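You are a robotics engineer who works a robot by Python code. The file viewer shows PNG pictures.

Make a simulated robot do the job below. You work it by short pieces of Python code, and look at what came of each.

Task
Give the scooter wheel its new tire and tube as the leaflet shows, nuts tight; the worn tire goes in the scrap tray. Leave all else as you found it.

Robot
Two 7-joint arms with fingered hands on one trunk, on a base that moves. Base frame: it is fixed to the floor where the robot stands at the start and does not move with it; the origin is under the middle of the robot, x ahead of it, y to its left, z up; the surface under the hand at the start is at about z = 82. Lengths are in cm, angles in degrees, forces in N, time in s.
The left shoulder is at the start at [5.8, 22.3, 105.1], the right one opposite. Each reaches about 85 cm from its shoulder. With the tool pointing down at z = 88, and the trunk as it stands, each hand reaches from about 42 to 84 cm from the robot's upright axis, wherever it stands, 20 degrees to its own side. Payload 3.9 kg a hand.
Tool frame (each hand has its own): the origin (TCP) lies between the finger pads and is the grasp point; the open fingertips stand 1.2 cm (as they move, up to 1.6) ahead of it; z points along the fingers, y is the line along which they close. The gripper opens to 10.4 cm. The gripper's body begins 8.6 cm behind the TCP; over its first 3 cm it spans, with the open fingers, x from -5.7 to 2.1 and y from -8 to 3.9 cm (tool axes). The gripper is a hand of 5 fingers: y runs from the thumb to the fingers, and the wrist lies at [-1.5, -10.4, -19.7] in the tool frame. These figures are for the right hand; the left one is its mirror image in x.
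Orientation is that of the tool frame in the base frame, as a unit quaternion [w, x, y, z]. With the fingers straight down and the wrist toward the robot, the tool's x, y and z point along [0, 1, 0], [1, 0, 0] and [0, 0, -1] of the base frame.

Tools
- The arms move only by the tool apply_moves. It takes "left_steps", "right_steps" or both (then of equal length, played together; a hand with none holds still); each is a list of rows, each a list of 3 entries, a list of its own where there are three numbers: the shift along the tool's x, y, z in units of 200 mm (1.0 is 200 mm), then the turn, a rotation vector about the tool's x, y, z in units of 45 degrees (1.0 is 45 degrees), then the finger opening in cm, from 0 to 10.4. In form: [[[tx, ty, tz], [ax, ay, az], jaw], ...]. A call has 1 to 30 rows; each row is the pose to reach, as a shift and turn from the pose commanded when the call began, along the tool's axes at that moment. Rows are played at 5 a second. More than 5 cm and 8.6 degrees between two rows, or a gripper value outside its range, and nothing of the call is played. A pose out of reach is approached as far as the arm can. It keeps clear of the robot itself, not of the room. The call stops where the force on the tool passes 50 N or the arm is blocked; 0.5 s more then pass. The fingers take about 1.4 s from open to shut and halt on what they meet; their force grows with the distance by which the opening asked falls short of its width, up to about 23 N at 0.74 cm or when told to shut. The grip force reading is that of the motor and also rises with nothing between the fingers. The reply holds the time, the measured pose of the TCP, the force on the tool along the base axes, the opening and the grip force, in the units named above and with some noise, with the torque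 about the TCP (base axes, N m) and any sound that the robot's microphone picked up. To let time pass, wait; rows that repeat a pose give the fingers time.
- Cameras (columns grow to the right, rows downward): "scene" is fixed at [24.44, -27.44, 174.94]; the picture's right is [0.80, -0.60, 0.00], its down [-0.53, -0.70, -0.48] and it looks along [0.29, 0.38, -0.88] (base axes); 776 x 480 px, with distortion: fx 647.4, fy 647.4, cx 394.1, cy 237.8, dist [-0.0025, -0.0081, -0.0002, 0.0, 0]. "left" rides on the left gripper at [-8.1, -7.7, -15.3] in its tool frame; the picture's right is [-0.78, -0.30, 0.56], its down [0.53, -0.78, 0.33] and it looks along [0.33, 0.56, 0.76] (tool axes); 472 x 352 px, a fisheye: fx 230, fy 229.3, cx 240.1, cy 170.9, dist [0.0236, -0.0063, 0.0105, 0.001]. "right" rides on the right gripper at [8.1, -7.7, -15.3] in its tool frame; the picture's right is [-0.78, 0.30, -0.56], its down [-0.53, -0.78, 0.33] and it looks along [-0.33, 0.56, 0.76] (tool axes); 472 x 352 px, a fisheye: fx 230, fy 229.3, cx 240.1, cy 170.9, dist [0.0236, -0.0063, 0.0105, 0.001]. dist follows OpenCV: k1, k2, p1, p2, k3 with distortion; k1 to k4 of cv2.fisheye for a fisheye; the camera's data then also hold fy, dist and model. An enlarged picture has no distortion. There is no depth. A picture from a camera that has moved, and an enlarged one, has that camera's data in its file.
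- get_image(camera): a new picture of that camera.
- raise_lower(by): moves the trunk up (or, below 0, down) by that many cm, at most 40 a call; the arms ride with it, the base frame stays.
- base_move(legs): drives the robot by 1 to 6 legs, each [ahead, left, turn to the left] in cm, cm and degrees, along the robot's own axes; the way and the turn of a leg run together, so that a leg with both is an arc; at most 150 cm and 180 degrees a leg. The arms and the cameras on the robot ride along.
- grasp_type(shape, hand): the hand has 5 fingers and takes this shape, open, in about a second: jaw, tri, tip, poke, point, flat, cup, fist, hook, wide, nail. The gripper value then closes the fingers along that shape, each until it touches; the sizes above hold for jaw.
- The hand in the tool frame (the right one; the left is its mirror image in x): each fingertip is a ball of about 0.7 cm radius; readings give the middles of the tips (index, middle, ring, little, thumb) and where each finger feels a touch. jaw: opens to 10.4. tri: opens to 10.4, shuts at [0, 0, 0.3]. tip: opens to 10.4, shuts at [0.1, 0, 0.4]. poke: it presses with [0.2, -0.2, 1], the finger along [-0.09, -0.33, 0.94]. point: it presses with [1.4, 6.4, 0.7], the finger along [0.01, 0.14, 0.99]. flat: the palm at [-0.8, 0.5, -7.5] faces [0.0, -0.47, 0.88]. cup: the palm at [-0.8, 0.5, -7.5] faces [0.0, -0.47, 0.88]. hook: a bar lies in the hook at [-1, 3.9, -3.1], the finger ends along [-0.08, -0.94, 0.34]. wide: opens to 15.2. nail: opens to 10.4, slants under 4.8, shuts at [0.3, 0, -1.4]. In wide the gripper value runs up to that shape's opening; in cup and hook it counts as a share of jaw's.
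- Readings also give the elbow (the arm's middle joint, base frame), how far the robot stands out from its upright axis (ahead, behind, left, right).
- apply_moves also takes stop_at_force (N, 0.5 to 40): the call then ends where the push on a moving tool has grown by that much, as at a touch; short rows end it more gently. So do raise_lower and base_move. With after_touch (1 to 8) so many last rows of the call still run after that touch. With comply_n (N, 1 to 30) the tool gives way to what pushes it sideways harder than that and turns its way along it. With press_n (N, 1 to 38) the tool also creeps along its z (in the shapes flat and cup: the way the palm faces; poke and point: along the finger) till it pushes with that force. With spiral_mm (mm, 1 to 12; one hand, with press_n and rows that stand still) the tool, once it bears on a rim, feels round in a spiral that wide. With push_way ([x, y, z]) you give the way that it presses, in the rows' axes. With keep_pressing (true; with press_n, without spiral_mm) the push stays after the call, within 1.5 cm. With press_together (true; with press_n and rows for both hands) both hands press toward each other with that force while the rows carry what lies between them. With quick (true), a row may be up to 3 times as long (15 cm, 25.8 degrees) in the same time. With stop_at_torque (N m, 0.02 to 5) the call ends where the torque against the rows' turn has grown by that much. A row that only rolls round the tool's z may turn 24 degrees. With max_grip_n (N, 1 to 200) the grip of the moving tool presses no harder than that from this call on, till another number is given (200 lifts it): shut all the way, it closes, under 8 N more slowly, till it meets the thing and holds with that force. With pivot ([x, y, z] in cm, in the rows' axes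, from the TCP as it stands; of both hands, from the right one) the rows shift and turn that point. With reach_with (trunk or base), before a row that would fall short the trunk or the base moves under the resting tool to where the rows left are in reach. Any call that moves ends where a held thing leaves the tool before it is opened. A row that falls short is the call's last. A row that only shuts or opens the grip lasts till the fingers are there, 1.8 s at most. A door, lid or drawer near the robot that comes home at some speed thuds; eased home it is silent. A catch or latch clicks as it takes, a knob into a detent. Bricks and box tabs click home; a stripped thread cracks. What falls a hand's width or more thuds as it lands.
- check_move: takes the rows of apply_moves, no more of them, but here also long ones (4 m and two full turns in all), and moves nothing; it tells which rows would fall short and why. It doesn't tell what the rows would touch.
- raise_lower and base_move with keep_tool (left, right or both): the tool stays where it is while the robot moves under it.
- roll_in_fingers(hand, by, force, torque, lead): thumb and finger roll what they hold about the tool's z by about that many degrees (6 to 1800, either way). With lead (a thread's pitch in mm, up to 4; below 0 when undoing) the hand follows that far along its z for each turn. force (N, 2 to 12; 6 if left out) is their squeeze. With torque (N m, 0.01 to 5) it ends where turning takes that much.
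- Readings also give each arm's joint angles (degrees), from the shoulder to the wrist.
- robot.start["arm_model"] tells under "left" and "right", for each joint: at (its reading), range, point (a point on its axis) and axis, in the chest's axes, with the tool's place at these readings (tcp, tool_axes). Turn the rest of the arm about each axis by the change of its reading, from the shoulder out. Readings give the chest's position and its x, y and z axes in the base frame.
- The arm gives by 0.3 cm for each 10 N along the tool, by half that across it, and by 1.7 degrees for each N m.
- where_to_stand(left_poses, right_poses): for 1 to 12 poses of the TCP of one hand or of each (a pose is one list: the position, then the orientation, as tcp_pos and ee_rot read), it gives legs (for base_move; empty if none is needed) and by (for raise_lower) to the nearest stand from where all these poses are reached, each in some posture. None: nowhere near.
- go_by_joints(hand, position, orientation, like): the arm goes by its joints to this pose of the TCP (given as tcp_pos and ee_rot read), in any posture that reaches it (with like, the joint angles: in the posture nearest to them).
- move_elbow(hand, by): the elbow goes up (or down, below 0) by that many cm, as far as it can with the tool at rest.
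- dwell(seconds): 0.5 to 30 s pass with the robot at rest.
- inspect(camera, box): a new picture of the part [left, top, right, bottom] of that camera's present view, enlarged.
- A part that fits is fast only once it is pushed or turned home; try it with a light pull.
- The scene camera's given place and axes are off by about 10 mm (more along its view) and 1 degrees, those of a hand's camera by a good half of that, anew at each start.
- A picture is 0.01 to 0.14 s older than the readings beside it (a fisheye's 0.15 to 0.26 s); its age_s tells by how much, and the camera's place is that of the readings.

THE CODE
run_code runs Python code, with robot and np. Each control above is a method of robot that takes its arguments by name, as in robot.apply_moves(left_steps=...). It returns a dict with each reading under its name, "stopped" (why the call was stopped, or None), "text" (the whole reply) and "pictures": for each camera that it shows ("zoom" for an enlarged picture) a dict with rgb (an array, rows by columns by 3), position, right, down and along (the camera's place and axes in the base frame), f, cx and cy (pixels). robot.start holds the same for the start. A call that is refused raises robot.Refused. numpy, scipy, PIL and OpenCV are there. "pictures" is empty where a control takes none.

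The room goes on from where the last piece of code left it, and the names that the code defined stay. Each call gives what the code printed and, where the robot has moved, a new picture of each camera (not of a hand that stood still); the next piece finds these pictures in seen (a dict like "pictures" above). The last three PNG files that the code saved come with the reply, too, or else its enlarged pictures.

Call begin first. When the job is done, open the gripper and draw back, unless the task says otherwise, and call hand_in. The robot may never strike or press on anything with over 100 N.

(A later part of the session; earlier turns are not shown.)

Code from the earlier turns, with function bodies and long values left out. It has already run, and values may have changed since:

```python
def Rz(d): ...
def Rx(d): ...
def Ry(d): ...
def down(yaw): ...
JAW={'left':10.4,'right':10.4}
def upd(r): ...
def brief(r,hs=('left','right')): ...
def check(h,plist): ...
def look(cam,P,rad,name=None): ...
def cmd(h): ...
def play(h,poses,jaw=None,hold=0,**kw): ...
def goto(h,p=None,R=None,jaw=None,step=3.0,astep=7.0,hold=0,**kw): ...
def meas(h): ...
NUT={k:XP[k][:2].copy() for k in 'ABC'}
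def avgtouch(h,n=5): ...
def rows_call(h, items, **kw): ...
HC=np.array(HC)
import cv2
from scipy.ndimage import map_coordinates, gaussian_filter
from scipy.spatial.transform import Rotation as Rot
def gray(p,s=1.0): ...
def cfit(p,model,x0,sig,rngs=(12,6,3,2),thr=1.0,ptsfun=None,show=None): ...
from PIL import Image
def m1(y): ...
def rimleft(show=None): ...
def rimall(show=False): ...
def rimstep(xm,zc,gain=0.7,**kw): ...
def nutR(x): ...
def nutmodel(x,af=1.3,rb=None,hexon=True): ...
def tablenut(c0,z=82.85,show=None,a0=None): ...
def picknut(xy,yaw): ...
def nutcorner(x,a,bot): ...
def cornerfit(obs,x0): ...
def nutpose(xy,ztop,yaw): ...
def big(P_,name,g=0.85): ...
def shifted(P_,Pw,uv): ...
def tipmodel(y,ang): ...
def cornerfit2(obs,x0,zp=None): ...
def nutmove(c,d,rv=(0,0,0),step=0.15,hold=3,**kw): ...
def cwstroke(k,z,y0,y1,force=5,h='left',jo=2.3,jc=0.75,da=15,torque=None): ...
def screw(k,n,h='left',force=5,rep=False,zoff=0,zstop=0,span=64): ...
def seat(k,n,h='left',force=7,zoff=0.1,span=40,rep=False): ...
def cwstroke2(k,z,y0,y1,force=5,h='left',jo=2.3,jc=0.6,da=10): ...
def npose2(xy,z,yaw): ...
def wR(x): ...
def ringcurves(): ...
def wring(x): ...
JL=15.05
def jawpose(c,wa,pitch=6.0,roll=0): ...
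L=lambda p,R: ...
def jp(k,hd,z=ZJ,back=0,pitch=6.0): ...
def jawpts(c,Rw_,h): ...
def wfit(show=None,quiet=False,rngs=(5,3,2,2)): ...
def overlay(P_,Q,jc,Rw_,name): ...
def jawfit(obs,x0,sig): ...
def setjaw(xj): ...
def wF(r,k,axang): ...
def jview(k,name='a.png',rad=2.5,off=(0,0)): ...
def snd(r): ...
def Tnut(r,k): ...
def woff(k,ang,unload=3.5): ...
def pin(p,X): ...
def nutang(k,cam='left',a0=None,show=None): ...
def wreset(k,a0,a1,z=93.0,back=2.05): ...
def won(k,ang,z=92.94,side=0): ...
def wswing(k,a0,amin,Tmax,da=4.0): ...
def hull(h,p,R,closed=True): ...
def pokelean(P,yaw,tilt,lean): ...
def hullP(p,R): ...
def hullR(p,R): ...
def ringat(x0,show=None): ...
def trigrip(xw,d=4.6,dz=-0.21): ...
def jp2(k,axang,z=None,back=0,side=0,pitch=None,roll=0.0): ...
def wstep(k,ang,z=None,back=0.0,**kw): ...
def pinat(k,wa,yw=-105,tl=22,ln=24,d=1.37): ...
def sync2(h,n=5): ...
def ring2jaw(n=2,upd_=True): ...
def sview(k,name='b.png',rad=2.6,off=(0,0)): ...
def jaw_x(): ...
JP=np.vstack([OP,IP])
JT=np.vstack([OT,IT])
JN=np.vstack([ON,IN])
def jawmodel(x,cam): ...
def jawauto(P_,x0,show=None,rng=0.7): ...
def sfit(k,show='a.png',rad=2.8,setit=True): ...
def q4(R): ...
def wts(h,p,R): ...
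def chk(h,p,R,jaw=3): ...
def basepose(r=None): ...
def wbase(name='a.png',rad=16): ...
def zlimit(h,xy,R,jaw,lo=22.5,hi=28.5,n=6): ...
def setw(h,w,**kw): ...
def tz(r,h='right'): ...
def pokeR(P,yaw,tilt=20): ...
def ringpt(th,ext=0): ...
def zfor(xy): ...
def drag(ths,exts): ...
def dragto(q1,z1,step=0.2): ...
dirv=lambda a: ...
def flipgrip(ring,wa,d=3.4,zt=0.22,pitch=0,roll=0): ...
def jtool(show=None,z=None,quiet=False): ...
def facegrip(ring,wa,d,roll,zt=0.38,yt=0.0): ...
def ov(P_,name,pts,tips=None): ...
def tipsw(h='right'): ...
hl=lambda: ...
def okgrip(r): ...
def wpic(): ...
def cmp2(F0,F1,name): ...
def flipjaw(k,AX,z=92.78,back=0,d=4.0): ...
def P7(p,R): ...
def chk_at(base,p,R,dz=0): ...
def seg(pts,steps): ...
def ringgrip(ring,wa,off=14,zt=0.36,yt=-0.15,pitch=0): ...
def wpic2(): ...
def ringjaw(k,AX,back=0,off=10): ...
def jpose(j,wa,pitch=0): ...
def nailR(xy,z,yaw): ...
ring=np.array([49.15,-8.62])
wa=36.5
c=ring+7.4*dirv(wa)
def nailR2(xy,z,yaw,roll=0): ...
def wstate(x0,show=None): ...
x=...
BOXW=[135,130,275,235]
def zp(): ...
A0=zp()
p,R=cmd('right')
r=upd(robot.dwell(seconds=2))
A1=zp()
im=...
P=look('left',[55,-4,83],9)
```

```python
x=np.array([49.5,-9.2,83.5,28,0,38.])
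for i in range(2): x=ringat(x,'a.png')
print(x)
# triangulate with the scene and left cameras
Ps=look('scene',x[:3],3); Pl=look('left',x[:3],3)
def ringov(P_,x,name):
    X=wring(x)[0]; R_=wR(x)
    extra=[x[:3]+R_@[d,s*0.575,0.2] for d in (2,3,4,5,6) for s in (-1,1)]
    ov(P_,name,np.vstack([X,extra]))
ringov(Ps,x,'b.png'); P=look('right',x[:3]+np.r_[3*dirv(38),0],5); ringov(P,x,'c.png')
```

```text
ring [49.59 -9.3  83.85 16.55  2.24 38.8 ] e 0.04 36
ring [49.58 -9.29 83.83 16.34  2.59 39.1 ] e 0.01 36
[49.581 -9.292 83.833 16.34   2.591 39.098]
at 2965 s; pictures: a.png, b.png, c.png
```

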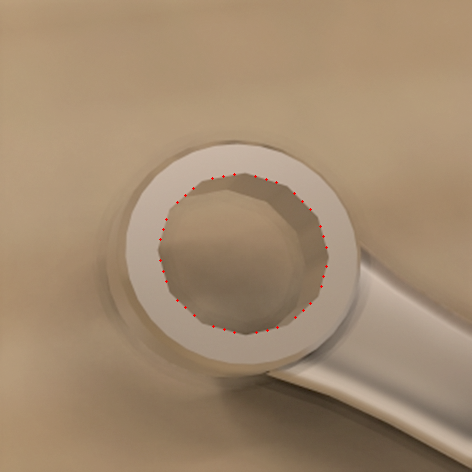

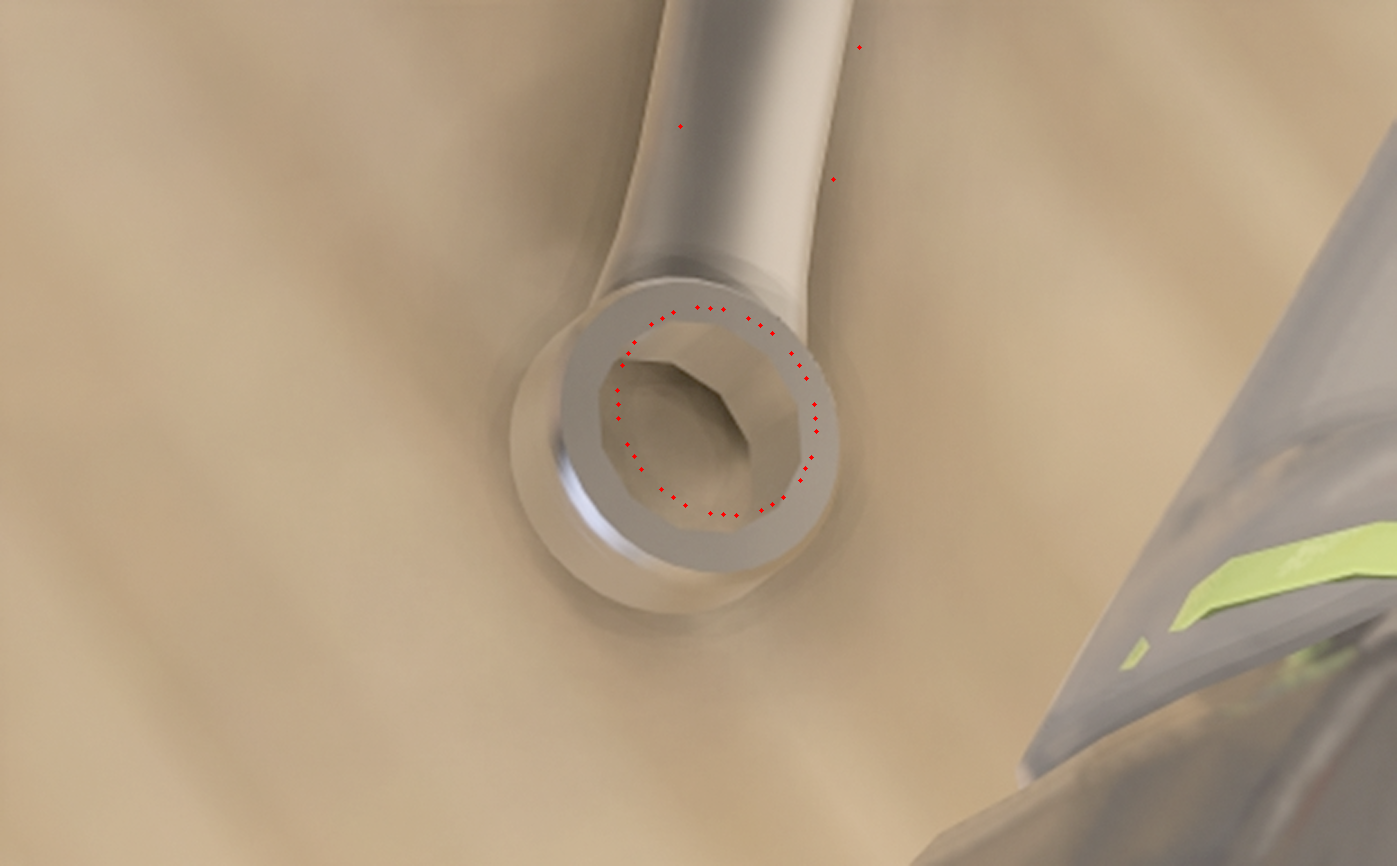

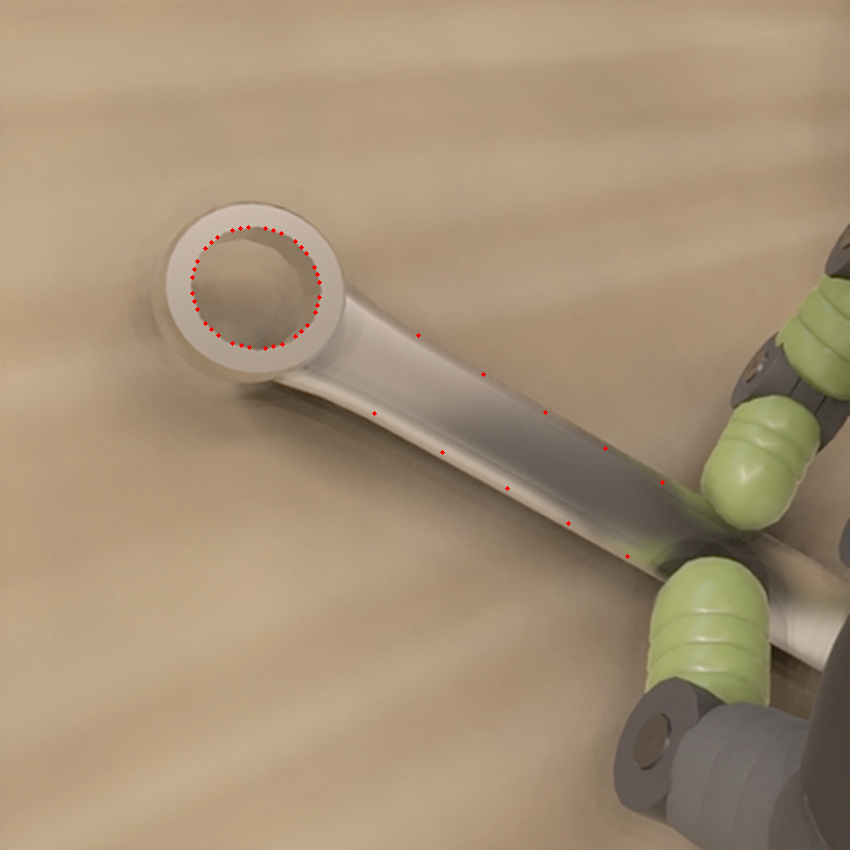

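```python
sync2('right'); p,R=cmd('right')
xw=np.array([49.55,-9.27,83.68,16.3,2.4,39.1]); 
WIH=(R.T@(xw[:3]-p),R.T@wR(xw)); print(WIH)
jaw_now=xw[:3]+wR(xw)@[JL,0,0]; print('jaw',jaw_now)
def handfor(jawp,wa,pitch=0,roll=16.3):
    Rw_=Rz(wa)@Ry(pitch)@Rx(roll); R_=Rw_@WIH[1].T; ringp=np.array(jawp)-Rw_@[JL,0,0]
    return ringp-R_@WIH[0],R_
for n,j in robot.start['arm_model']['right'].items():
    print(n,j if not isinstance(j,list) else [ (q.get('range') if isinstance(q,dict) else q) for q in j])
pT,RT_=handfor([59.14,13.08,92.8],38,0.5); print(pT,RT_)
for q in [p+[0.5,-0.8,0.5],p+[0.5,-0.8,13],pT+[0,0,3.5],pT]:
    print(np.round(q,1),chk('right',q,RT_,0))
```

```text
(array([ 7.72 , -0.785, -1.252]), array([[-0.998,  0.038, -0.049],
       [ 0.049,  0.967, -0.251],
       [ 0.037, -0.253, -0.967]]))
jaw [61.219  0.213 83.05 ]
at [103.22, 34.41, -57.77, 102.02, -115.02, 105.8, -123.72]
range [[-66.0, 170.0], [-23.0, 147.0], [-147.0, 147.0], [2.0, 144.0], [-164.0, 164.0], [-115.0, 115.0], [-172.0, 172.0]]
point [[3.75, -15.42, 0.02], [3.75, -22.37, 0.02], [11.64, -27.92, 1.89], [30.74, -39.49, 7.51], [34.07, -32.56, 13.72], [37.51, -16.11, 25.57], [41.52, -16.11, 21.8]]
axis [[0.0001, -1.0, -0.0006], [0.2309, 0.0006, -0.973], [0.8028, -0.5651, 0.1901], [-0.4885, -0.4405, 0.7532], [0.1672, 0.8, 0.5763], [-0.5695, 0.5555, -0.6059], [0.7289, 0.0005, -0.6846]]
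slides [False, False, False, False, False, False, False]
tcp [51.15, -14.6, 7.91]
tool_axes [[0.0, 1.0, 0.0007], [0.9854, -0.0001, 0.1701], [0.1701, 0.0007, -0.9854]]
[53.148  8.946 91.914] [[-0.818 -0.576  0.005]
 [-0.575  0.817  0.041]
 [-0.027  0.03  -0.999]]
[55.8 -4.9 82.9] OK
[55.8 -4.9 95.4] OK
[53.1  8.9 95.4] OK
[53.1  8.9 91.9] OK
at 2965 s; pictures: scene
```

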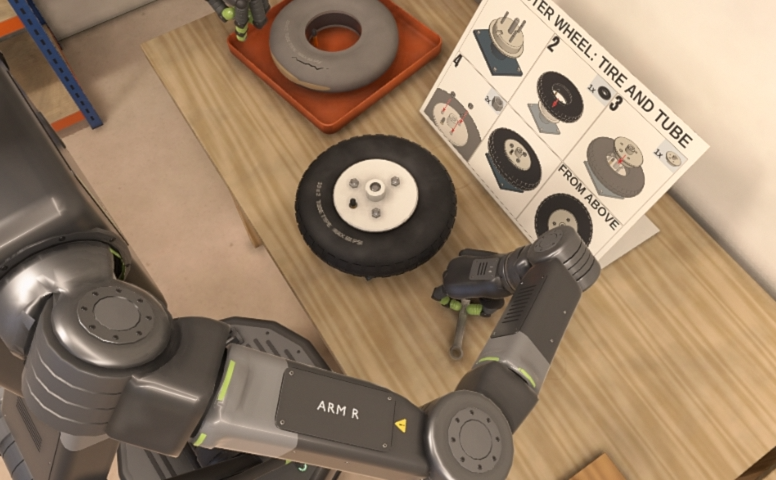

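```python
def smooth(h,p1,R1,n,hold=0,**kw):
    p0,Ra=cmd(h); rv=Rot.from_matrix(Ra.T@R1).as_rotvec(); ss=0.5-0.5*np.cos(np.pi*np.arange(1,n+1)/n)
    return play(h,[(p0+(np.array(p1)-p0)*s,Ra@Rot.from_rotvec(rv*s).as_matrix()) for s in ss],None,hold,**kw)
F0=wpic()
p,R=cmd('right')
r=smooth('right',p+[0.4,-0.7,0.4],R,4); 
r=smooth('right',[55.7,-4.8,93.6],RT_,20); print(tz(r),r['right_gripper_width'],r['stopped'])
if not r['stopped'] and r['right_gripper_width']>0.4:
    r=smooth('right',pT+[0,0,1.7],RT_,22,hold=1); print(tz(r),r['right_gripper_width'],r['stopped'])
brief(r,['right'])
F1=wpic(); cmp2(F0,F1,'a.png')
P=look('left',[55,11,93.5],7); big(P,'b.png')
P=look('scene',[54,10,93.5],8); big(P,'c.png')
```

```text
[[0.22, 0.38, -1.11], None, None, None, [0.2, -0.84, -0.68]] 0.58 None
[[0.32, 0.44, -1.15], None, None, None, [0.21, -0.92, -0.67]] 0.58 None
right pos [53.05  8.92 93.64] z [ 0.001  0.036 -0.999] yaw 125.7 F [1.0, 0.2, -0.4] T [0.0, 0.02, -0.01] w 0.58 gf 5.3 J [60.6, 41.3, -68.4, 92.5, 106.0, -83.3, -80.9]
t 2974.8 stopped None ['right_touch: [[0.32, 0.44, -1.15], -, -, -, [0.21, -0.92, -0.67]]']
at 2975 s; pictures: scene, right, a.png, b.png, c.png
```

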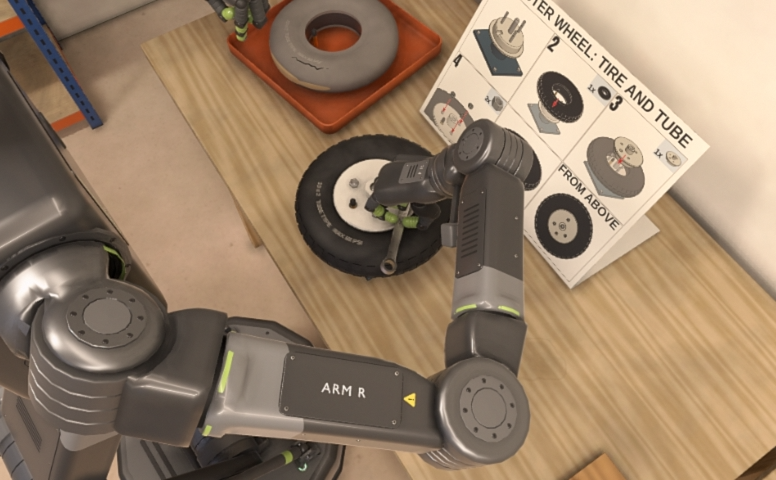

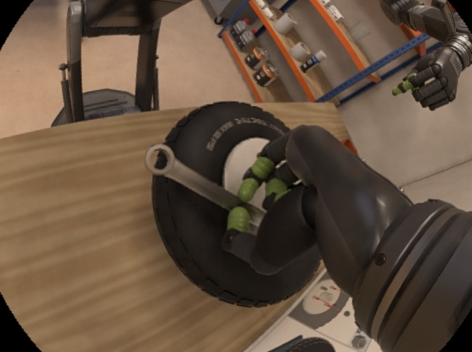

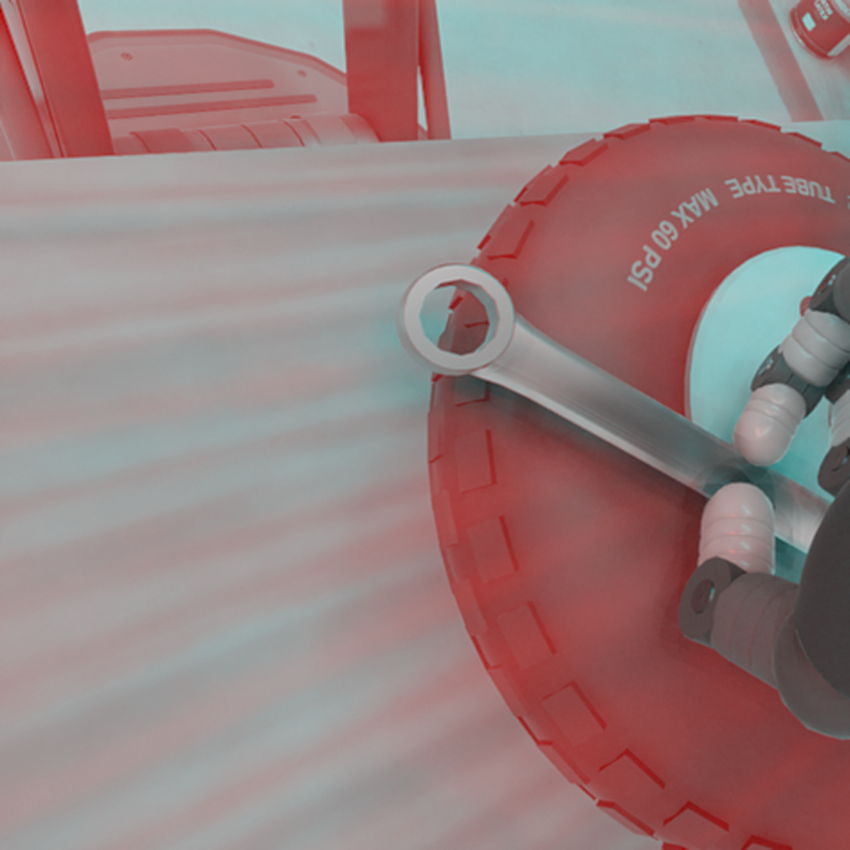

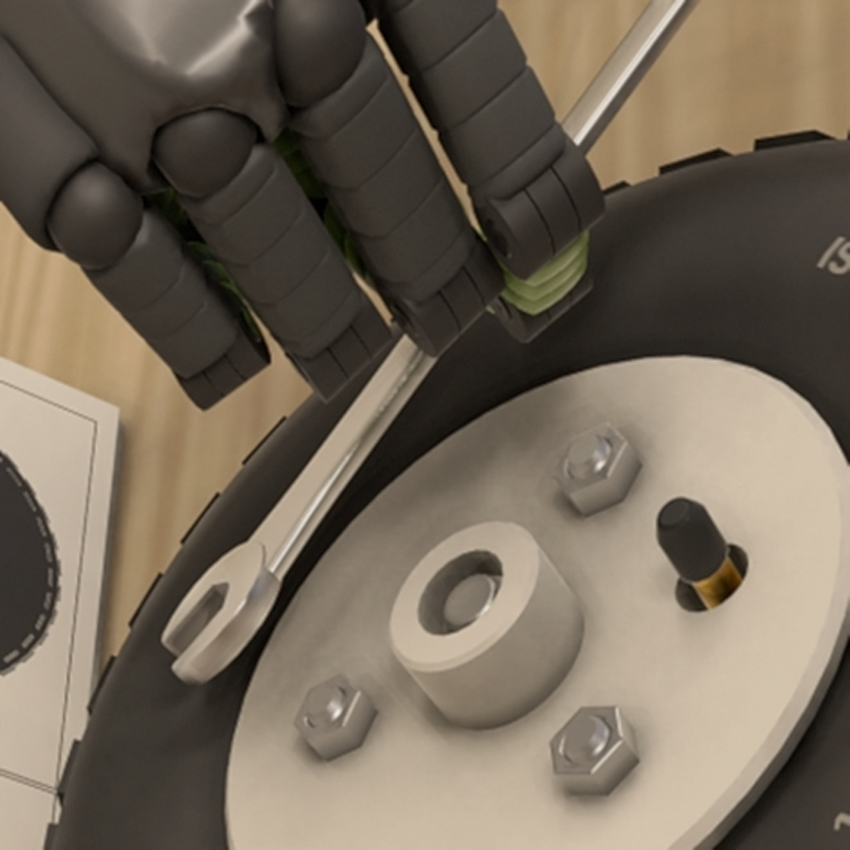

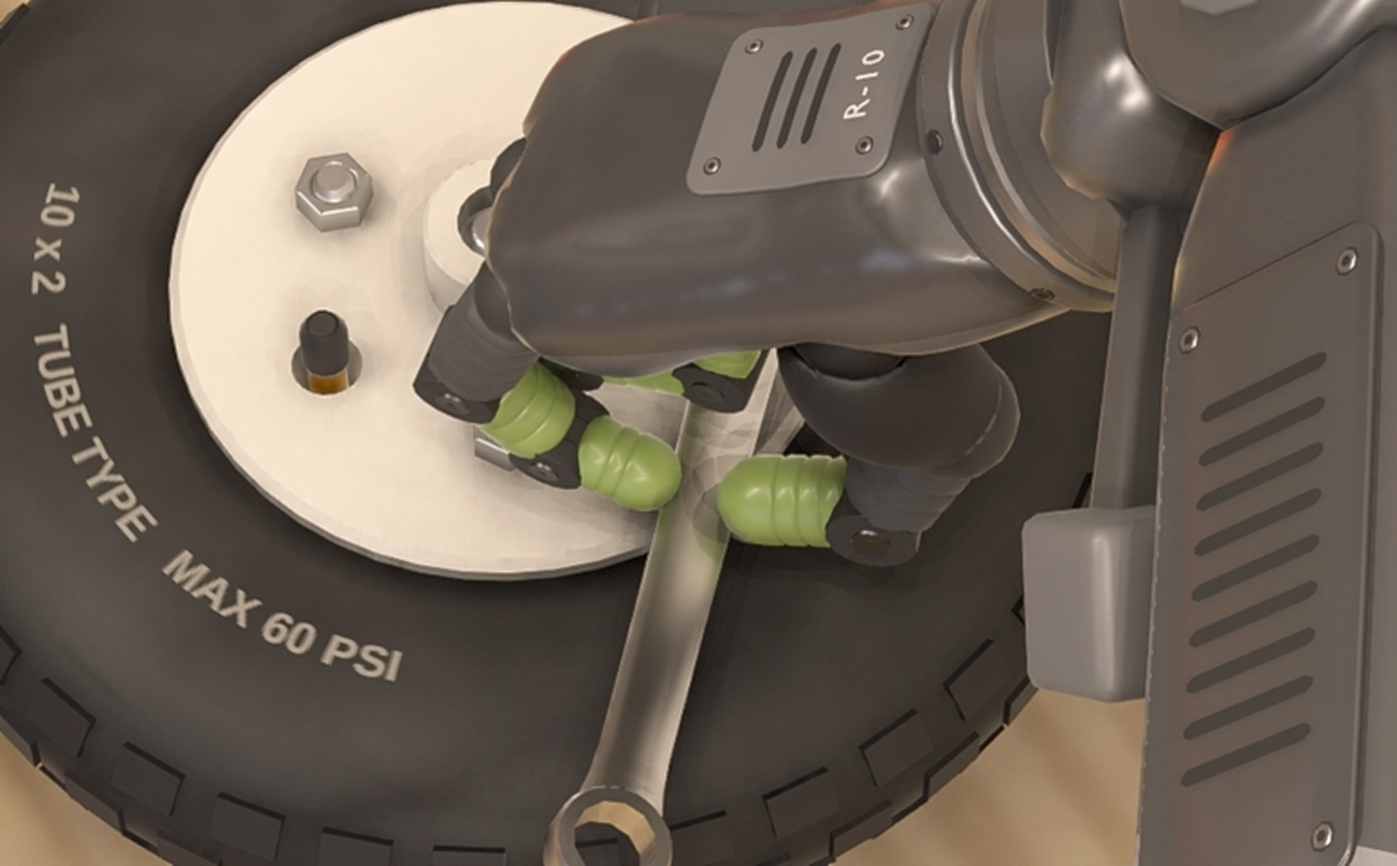

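```python
FL=-1
def jawauto2(P_,x0,show=None,rng=0.7,free=None):
    m=np.array([1,FL,1.]); x0=np.array(x0,float)
    Rj=wR(x0)@Rz(15*FL); v=Rj.T@(np.array(P_['position'])-x0[:3]); vis=((JN*m)@v)>0.15*np.linalg.norm(v)
    M=np.vstack([JP*m+[0,0,.28],(JP*m)[vis]-[0,0,.28]]); TT=np.vstack([JT*m,(JT*m)[vis]])
    def mod(x):
        Rj=wR(x)@Rz(15*FL); return M@Rj.T+x[:3],TT@Rj.T,np.zeros(len(M))
    g=gray(P_); gy,gx=np.gradient(gaussian_filter(g,0.8)); X,T,_=mod(x0)
    ds=np.arange(-rng,rng+.001,.025); D_=np.stack([*np.meshgrid(ds,ds),np.zeros((len(ds),len(ds)))],-1).reshape(-1,1,3)
    uv=pin(P_,X+D_); t=pin(P_,X+D_+.01*T)-uv; t/=np.linalg.norm(t,axis=-1,keepdims=True); i=np.clip(np.round(uv).astype(int),0,np.array(g.shape[::-1])-1)
    v=np.minimum(np.abs(-t[...,1]*gx[i[...,1],i[...,0]]+t[...,0]*gy[i[...,1],i[...,0]]),3).sum(1); j=v.argmax()
    full=lambda y:np.r_[y[:2],x0[2:5],y[2]]
    y,e,n,N_=cfit(P_,lambda y:mod(full(y)),[*(x0[:2]+D_[j,0,:2]),x0[5]],[1,1,0.7],rngs=(4,3,2),thr=0.6,show=show)
    x=full(y); print('jaw',x.round(2),'change',(x-x0)[[0,1,5]].round(2),'e %.2f'%e,n,N_,'score %.0f'%v[j]); return x
P=look('left',[59.14,13.08,94.5],3)
xj=jawauto2(P,[59.14,13.08,94.5,16,0.5,38],show='a.png',rng=1.0)
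print(nutang('A','left'),nutang('C','left'),nutang('B','left'))
b_=basepose(); print(b_)
def rj(k,hd,back=0,off=10):
    wa=hd+180; AX=wa+15*FL; j=np.r_[NUT[k][:2]-back*dirv(AX),92.85]
    return ringgrip(j-np.r_[JL*dirv(wa),0],wa,off=off,zt=0.34,yt=-0.18)
for base in ([13.96,22.31,0.6],[13,14,0.6],[13,6,0.6],[8,14,0.6]):
    print(base,[ (k,hd,chk_at(base,*rj(k,hd))) for k,hd in (('A',-45),('A',-90),('A',-138),('B',-51),('B',-111),('B',-141),('C',-15),('C',48),('C',108))])
```

```text
jaw [58.78 13.48 94.5  16.    0.5  38.72] change [-0.36  0.4   0.72] e 0.79 74 102 score 287
nut A angle 54.2 shift [0.05 0.02] e 0.82 33 score 85
nut C angle 35.1 shift [ 0.05 -0.  ] e 0.30 30 score 90
nut B angle 55.1 shift [0.08 0.06] e 0.61 33 score 79
(np.float64(54.223800974524806), array([0.047, 0.016])) (np.float64(35.13636822791206), array([ 0.053, -0.001])) (np.float64(55.07308598098318), array([0.076, 0.057]))
[13.95 22.3   0.6 ]
[13.96, 22.31, 0.6] [('A', -45, 'OK'), ('A', -90, 'OK'), ('A', -138, 'P'), ('B', -51, 'OK'), ('B', -111, 'OK'), ('B', -141, 'OK'), ('C', -15, 'OK'), ('C', 48, 'OK'), ('C', 108, 'OK')]
[13, 14, 0.6] [('A', -45, 'OK'), ('A', -90, 'OK'), ('A', -138, 'P'), ('B', -51, 'OK'), ('B', -111, 'OK'), ('B', -141, 'OK'), ('C', -15, 'OK'), ('C', 48, 'T-10.0'), ('C', 108, 'x(base 0.0 10.')]
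[13, 6, 0.6] [('A', -45, 'OK'), ('A', -90, 'OK'), ('A', -138, 'P'), ('B', -51, 'OK'), ('B', -111, 'OK'), ('B', -141, 'OK'), ('C', -15, 'OK'), ('C', 48, 'x(base 7.1 7.1'), ('C', 108, 'x(base 0.0 20.')]
[8, 14, 0.6] [('A', -45, 'OK'), ('A', -90, 'OK'), ('A', -138, 'P'), ('B', -51, 'OK'), ('B', -111, 'OK'), ('B', -141, 'P'), ('C', -15, 'OK'), ('C', 48, 'x(base 10.0 0.'), ('C', 108, 'x(base 7.1 7.1')]
at 2975 s; pictures: scene, a.png
```

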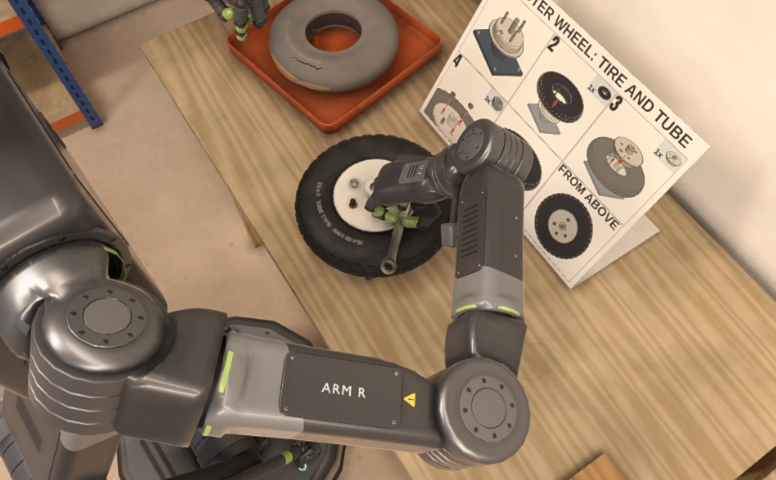

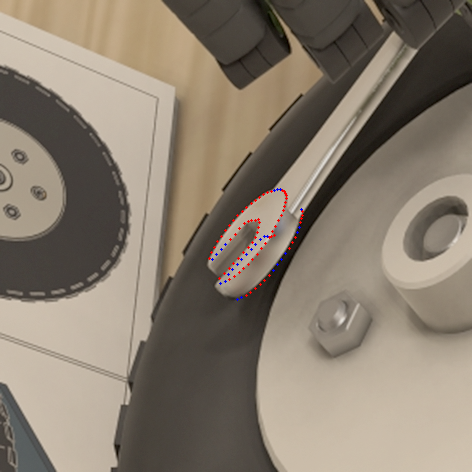

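```python
print([(hd,chk('right',*rj('A',hd))) for hd in (-120,-125,-130,-135)])
WA=53; JP_=HC[:2]+6.08*dirv(WA-62.6); print(JP_,np.linalg.norm(JP_-NUT['A'][:2]))
rg=np.r_[JP_-JL*dirv(WA),92.7]; print(rg,chk('right',*ringgrip(rg,WA,off=10,zt=0.34,yt=-0.18)))
pT,RT_=handfor([*JP_,92.95],WA,-0.8); print(pT,RT_[:,2],chk('right',pT,RT_,0))
r=smooth('right',pT+[0,0,1.2],RT_,10,hold=1); brief(r,['right'])
P=look('left',[*JP_,94],3); xj=jawauto2(P,[*JP_,93.9,16,1,WA],show='a.png',rng=1.0)
P=look('left',[56,11,93.5],6); big(P,'b.png')
```

```text
[(-120, 'OK'), (-125, 'OK'), (-130, 'OK'), (-135, 'P')]
[59.605 14.594] 2.496142800326593
[50.548  2.574 92.7  ] OK
[54.901  9.067 91.899] [ 0.008  0.058 -0.998] OK
right pos [54.98  9.2  93.06] z [ 0.013  0.052 -0.999] yaw 140.3 F [0.3, 0.0, -0.4] T [0.01, 0.02, 0.02] w 0.58 gf 5.5 J [62.9, 34.9, -69.6, 83.0, 106.1, -92.4, -96.1]
t 2977.1 stopped None ['right_touch: [[0.28, 0.47, -0.98], -, -, -, [0.19, -0.86, -0.75]]']
jaw [59.58 14.88 93.9  16.    1.   51.16] change [-0.03  0.29 -1.84] e 0.68 77 100 score 285
at 2977 s; pictures: scene, right, a.png, b.png
```

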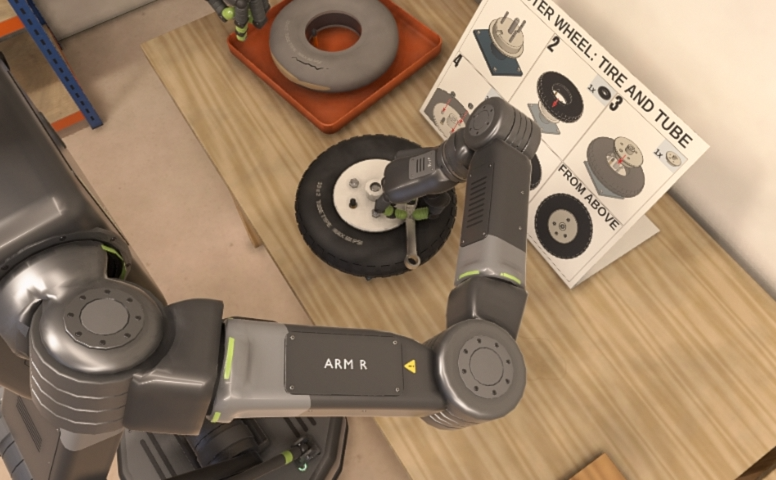

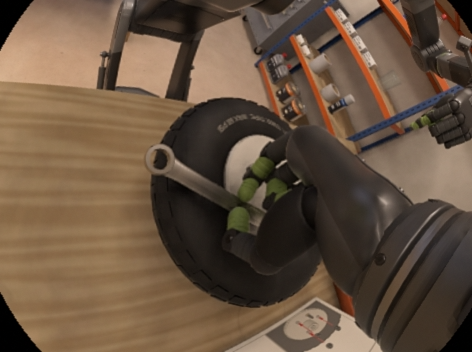

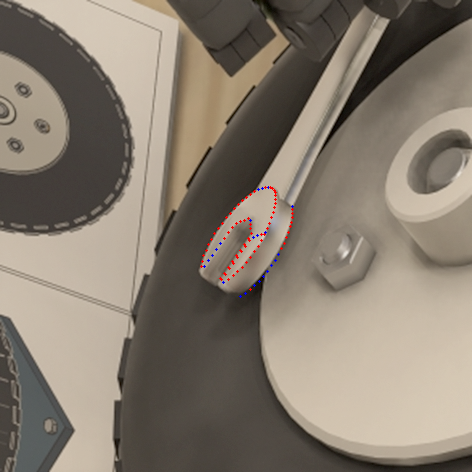

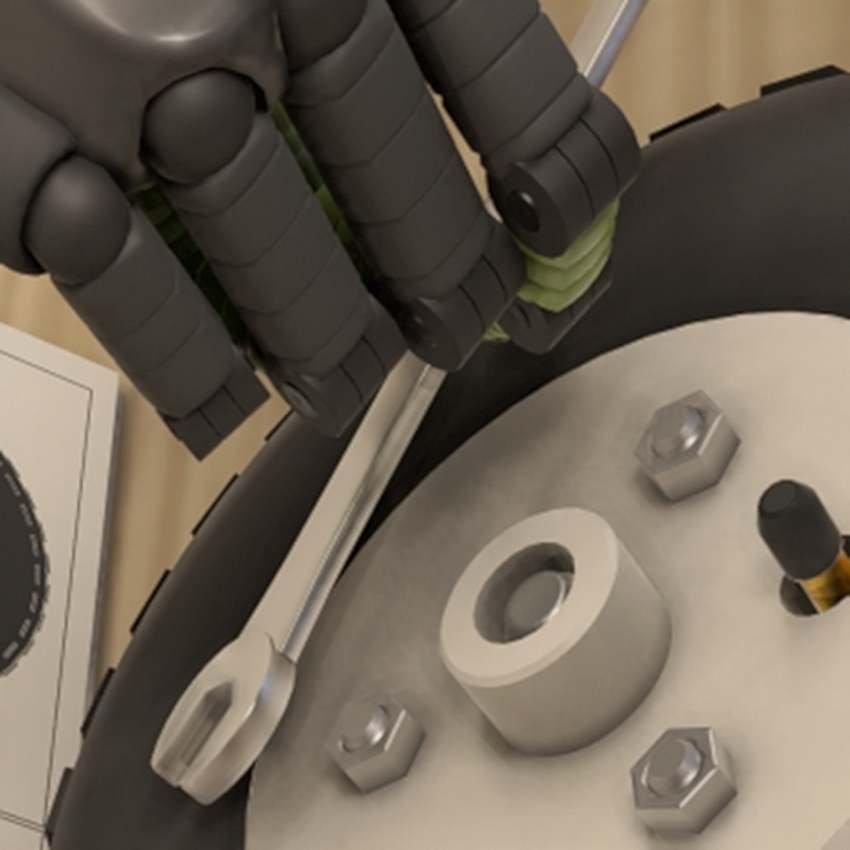

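```python
r=goto('right',pT+[0,0,0.3],RT_,step=0.2,hold=2,stop_at_force=2.5); print(r['right_tcp_pos'],r.get('right_mean force'),tz(r),r['stopped'])
for i in range(7):
    if r['stopped']: break
    p,R=cmd('right'); r=goto('right',p-[0,0,0.1],R,hold=4,stop_at_force=2.5); F=r.get('right_mean force'); print(np.round(cmd('right')[0],2),F,tz(r),r['right_gripper_width'],r['stopped'])
    if F and F[2]>0.7: break
P=look('left',[56,11,93.5],6); big(P,'b.png')
P=look('right',[52.5,5.5,92.7],5); big(P,'a.png')
```

```text
[54.96, 8.98, 92.24] [-0.23, -0.23, -1.04] [[0.31, 0.37, -1.12], None, None, None, [0.21, -0.87, -0.65]] None
[54.9   9.07 92.1 ] [0.1, 0.21, -0.57] [[0.34, 0.38, -1.1], None, None, None, [0.17, -0.88, -0.67]] 0.58 None
[54.9   9.07 92.  ] [0.18, -0.23, -0.35] [[0.36, 0.41, -1.1], None, None, None, [0.26, -0.92, -0.68]] 0.58 None
[54.9   9.07 91.9 ] [0.5, -0.02, 0.29] [[0.33, 0.41, -1.12], None, None, None, [0.2, -0.93, -0.71]] 0.58 None
[54.9   9.07 91.8 ] [-0.5, 0.1, 1.37] [[0.35, 0.42, -1.17], None, None, None, [0.14, -0.84, -0.91]] 0.58 None
at 2984 s; pictures: scene, right, b.png, a.png
```

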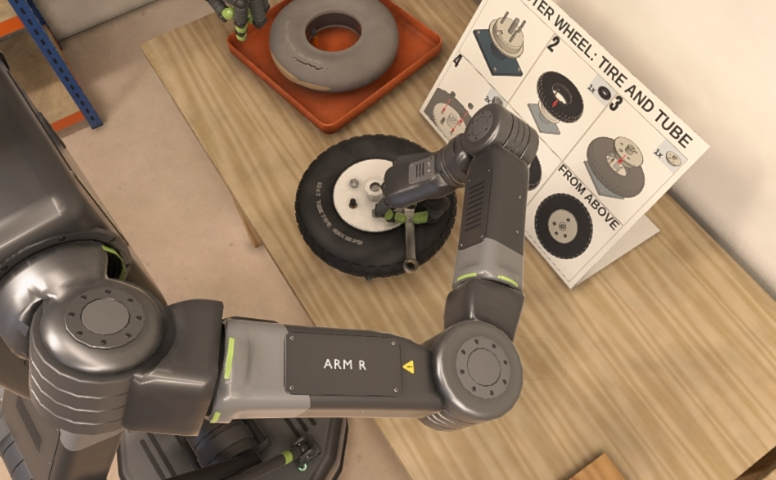

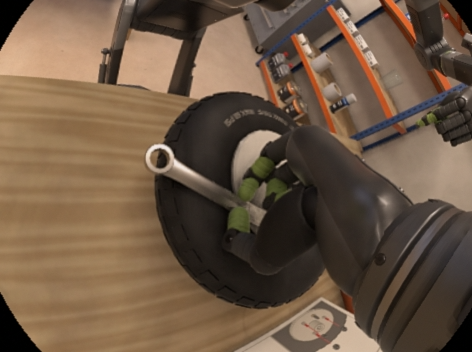

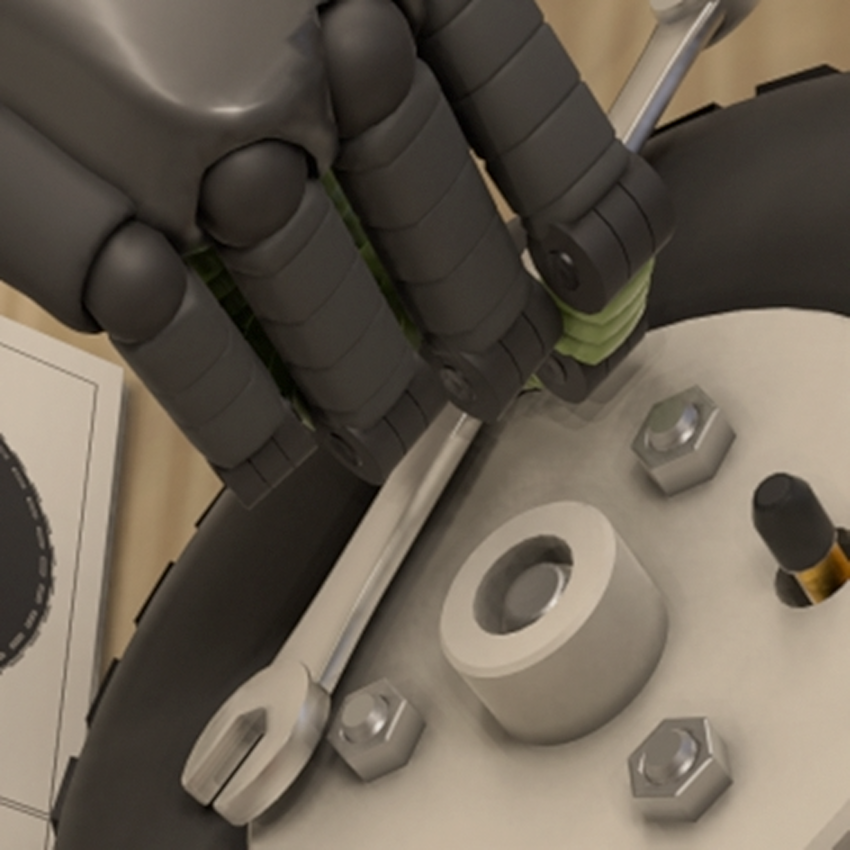

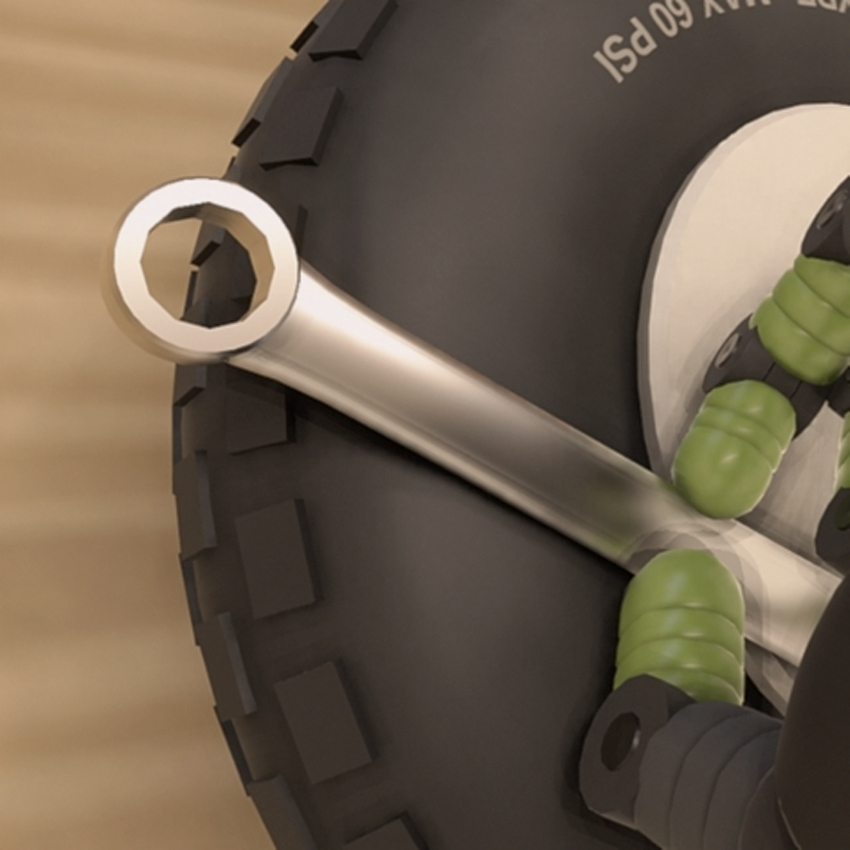

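```python
p,R=cmd('right')
r=rows_call('right',[(p+[0,0,0.05],R,w) for w in (0.6,0.95,1.3,1.6,1.95,1.95)]); print(r['right_gripper_width'],tz(r),r.get('right_mean force'))
r=upd(robot.dwell(seconds=1.5)); print(r['right_gripper_width'],tz(r),r.get('right_mean force'))
P=look('left',[56,11,93.5],6); big(P,'b.png')
P=look('right',[52.5,5.5,92.7],5); big(P,'a.png')
```

```text
1.93 None [-0.21, 0.09, -0.07]
1.93 None [0.07, 0.11, 0.04]
at 2987 s; pictures: scene, right, b.png, a.png
```

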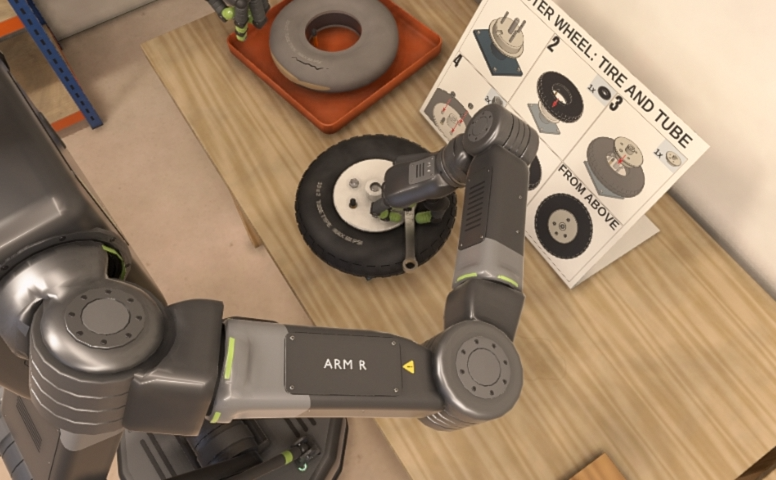

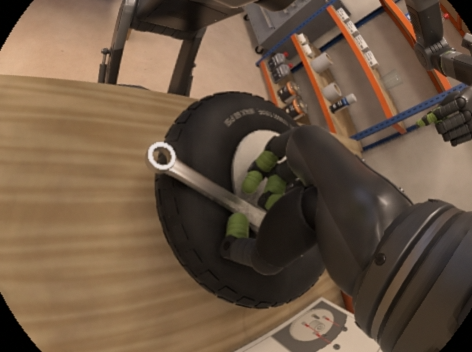

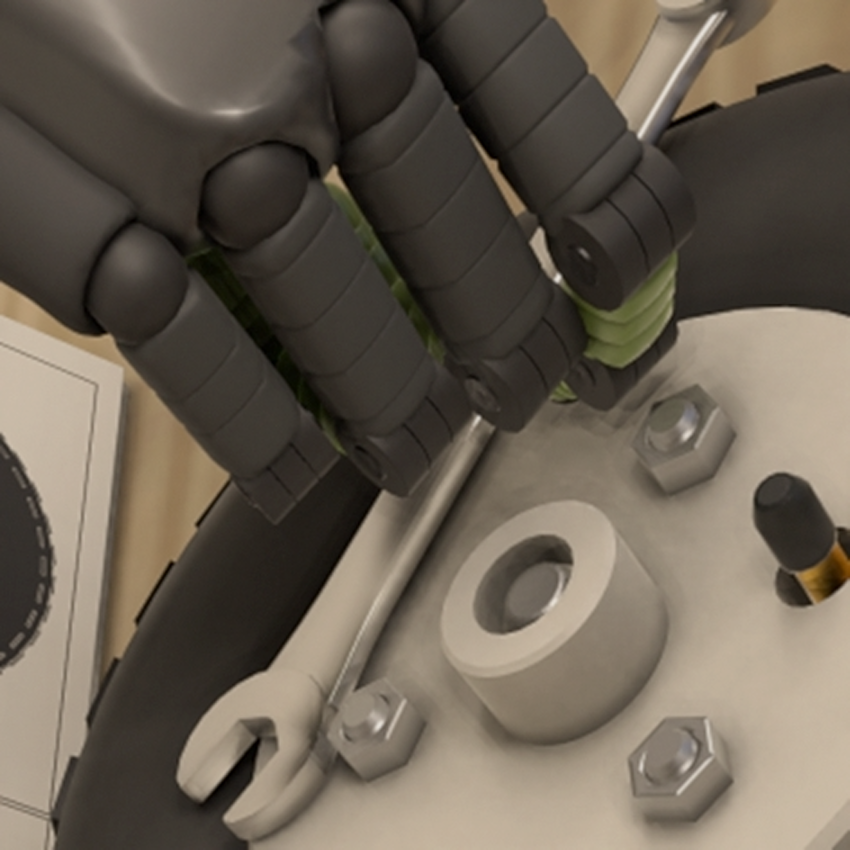

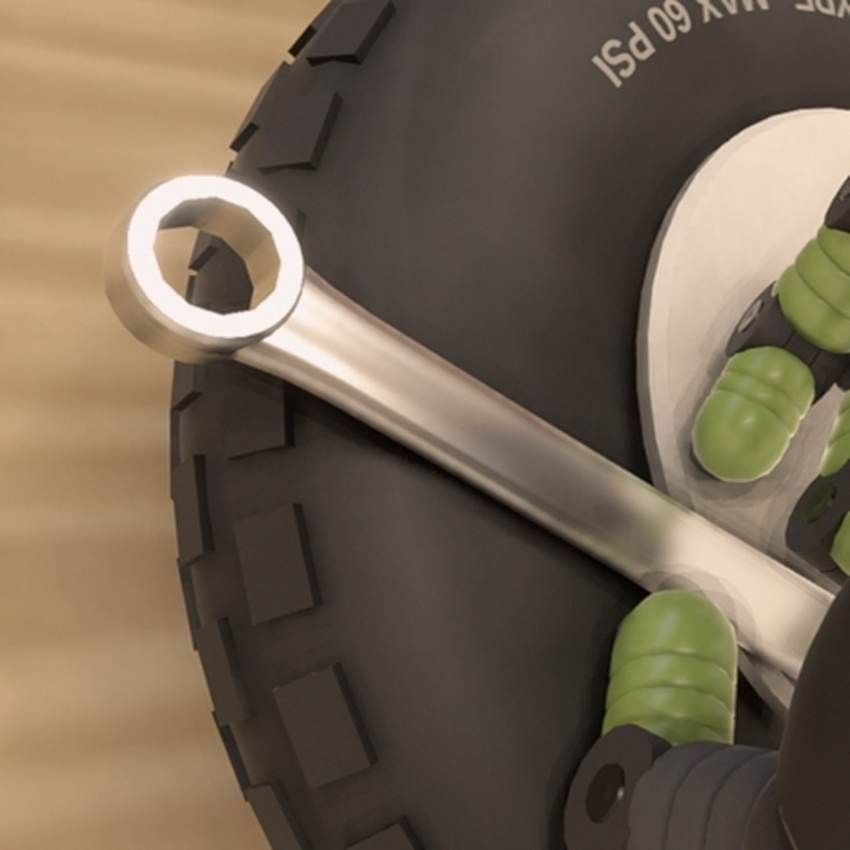

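```python
p,R=cmd('right')
r=goto('right',p+[0,0,1.5],R,step=0.3); x=ringat([50.5,2.6,92.85,0,0,53])
r=goto('right',p+[0,0,7],R,step=1.5)
r=upd(robot.grasp_type(shape='tri',hand='right')); JAW['right']=r['right_gripper_width']; sync2('right',3); r=setw('right',2.9); 
pg,Rg=ringgrip([x[0],x[1],92.7],53,off=10,zt=0.34,yt=-0.18)
pl=[(np.array([52,4,98.5]),down(y_)) for y_ in (100,50,0)]+[(pg+[0,0,5],Rg),(pg,Rg)]
check('right',pl)
```

```text
ring [50.31  2.83 92.77 -0.1  -0.51 51.98] e 0.03 36
right hand would fall short: row 4, 5 (row 4: joint 6, 7 at its end (1 is at the shoulder); short by 0.3 cm and 60.0 degrees; another posture of the arm reaches the last pose; with reach_with the robot looks for a place from which the rows are in reach)
right fingertips at the last pose, as now bent (base frame): [[52.6, 1.8, 92.7], [51.2, 0.6, 92.7], [47.9, 1.7, 98.6], [47.0, 1.0, 99.1], [48.9, 4.4, 92.6]]
at 2993 s; pictures: scene, right, 4980_zoom.png
```

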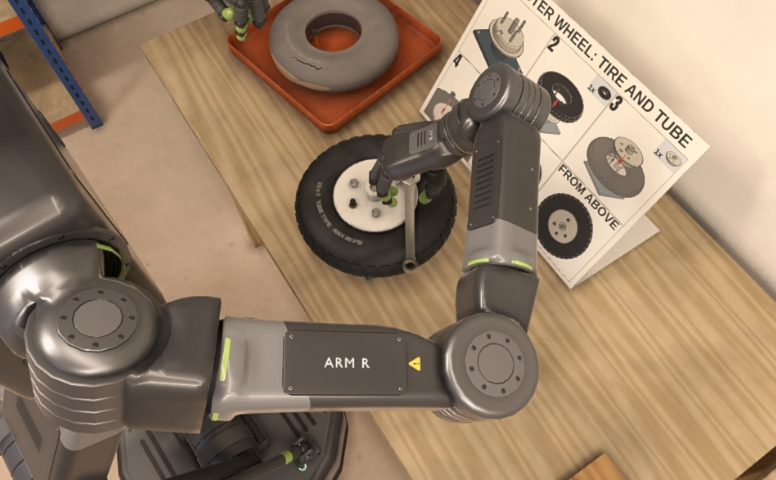

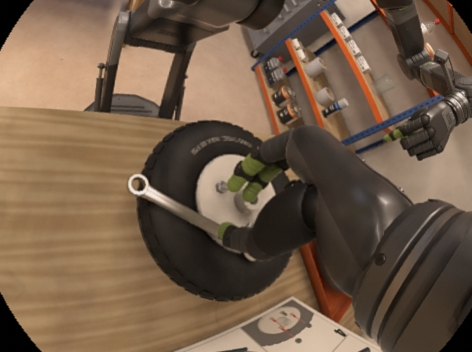

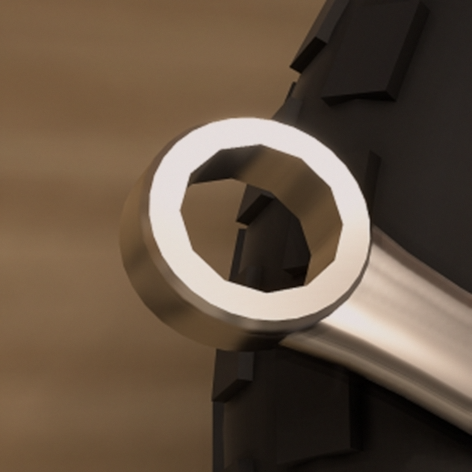

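```python
r=goto('right',[52,4,98.5],down(50),step=2,astep=7); brief(r,['right'])
check('right',[(np.array([51,3,98.]),down(0)),(pg+[0,0,4],Rg),(pg,Rg)])
```

```text
right pos [52.08  4.03 98.58] z [ 0.003  0.003 -1.   ] yaw 50.4 F [-0.9, 0.5, -0.3] T [-0.01, -0.02, 0.0] w 2.75 gf 0.1 J [57.7, 66.3, -66.2, 126.0, 71.2, -55.2, 8.1]
t 2996.3 stopped None []
every row is in reach
right fingertips at the last pose, as now bent (base frame): [[52.5, 1.7, 92.7], [51.2, 0.5, 92.7], [47.8, 1.7, 98.6], [47.0, 1.0, 99.1], [48.9, 4.3, 92.6]]
at 2996 s; pictures: scene, right
```

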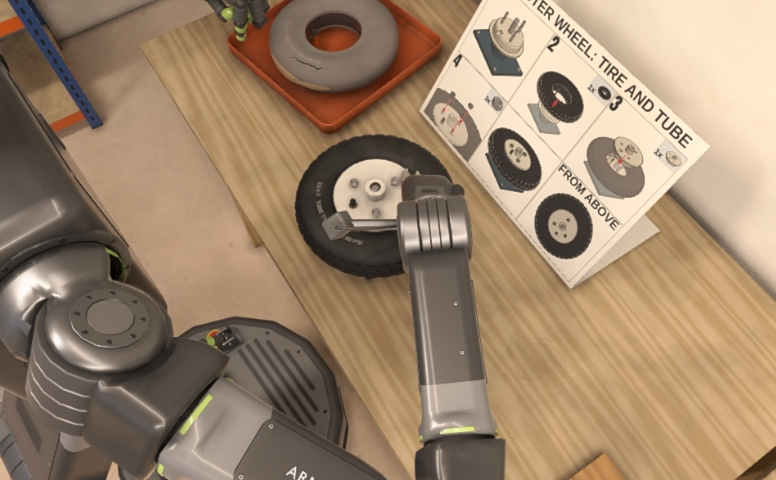

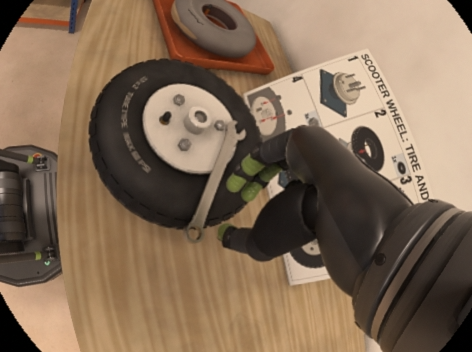

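```python
sync2('right',3)
for k in 'ABC': nutang(k,'right')
P=look('right',[*JP_,92.8],3); xj=jawauto2(P,[*JP_,92.78,0,0,52],show='a.png')
r=goto('right',[51,3,98.],down(0),step=2,astep=7)
r=goto('right',pg+[0,0,2.5],Rg,step=2,astep=6,hold=2); brief(r,['right']); sync2('right',3)
for k in 'ABC': nutang(k,'right',show='b.png' if k=='A' else None)
P=look('right',[*JP_,92.8],3); xj=jawauto2(P,xj)
x=ringat([50.3,2.8,92.8,0,0,52],'c.png'); print(xj[:2]-JL*dirv(xj[5]))
```

```text
nut A angle 59.7 shift [0.08 0.09] e 0.27 31 score 86
nut B angle 54.8 shift [0.09 0.1 ] e 0.54 29 score 85
nut C angle 33.3 shift [0.05 0.1 ] e 0.14 24 score 90
jaw [59.62 14.69 92.78  0.    0.   52.05] change [0.02 0.09 0.05] e 0.45 68 94 score 237
right pos [50.37  2.71 95.47] z [ 0.037 -0.033 -0.999] yaw -47.3 F [-0.3, -0.2, 0.4] T [-0.01, 0.0, -0.01] w 2.75 gf 0.1 J [72.2, 41.6, -93.9, 131.1, 40.7, -115.6, 132.0]
t 3001.1 stopped None []
nut A angle 52.9 shift [-0.28  0.01] e 0.56 21 score 86
nut B angle 54.7 shift [0.01 0.08] e 0.21 34 score 89
nut C angle 33.0 shift [0.05 0.03] e 0.29 25 score 90
jaw [59.63 14.65 92.78  0.    0.   51.41] change [ 0.01 -0.04 -0.64] e 0.63 72 98 score 254
ring [50.31  2.96 92.75 -0.2  -0.4  51.6 ] e 0.03 34
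[50.244  2.887]
at 3001 s; pictures: scene, right, a.png, b.png, c.png
```

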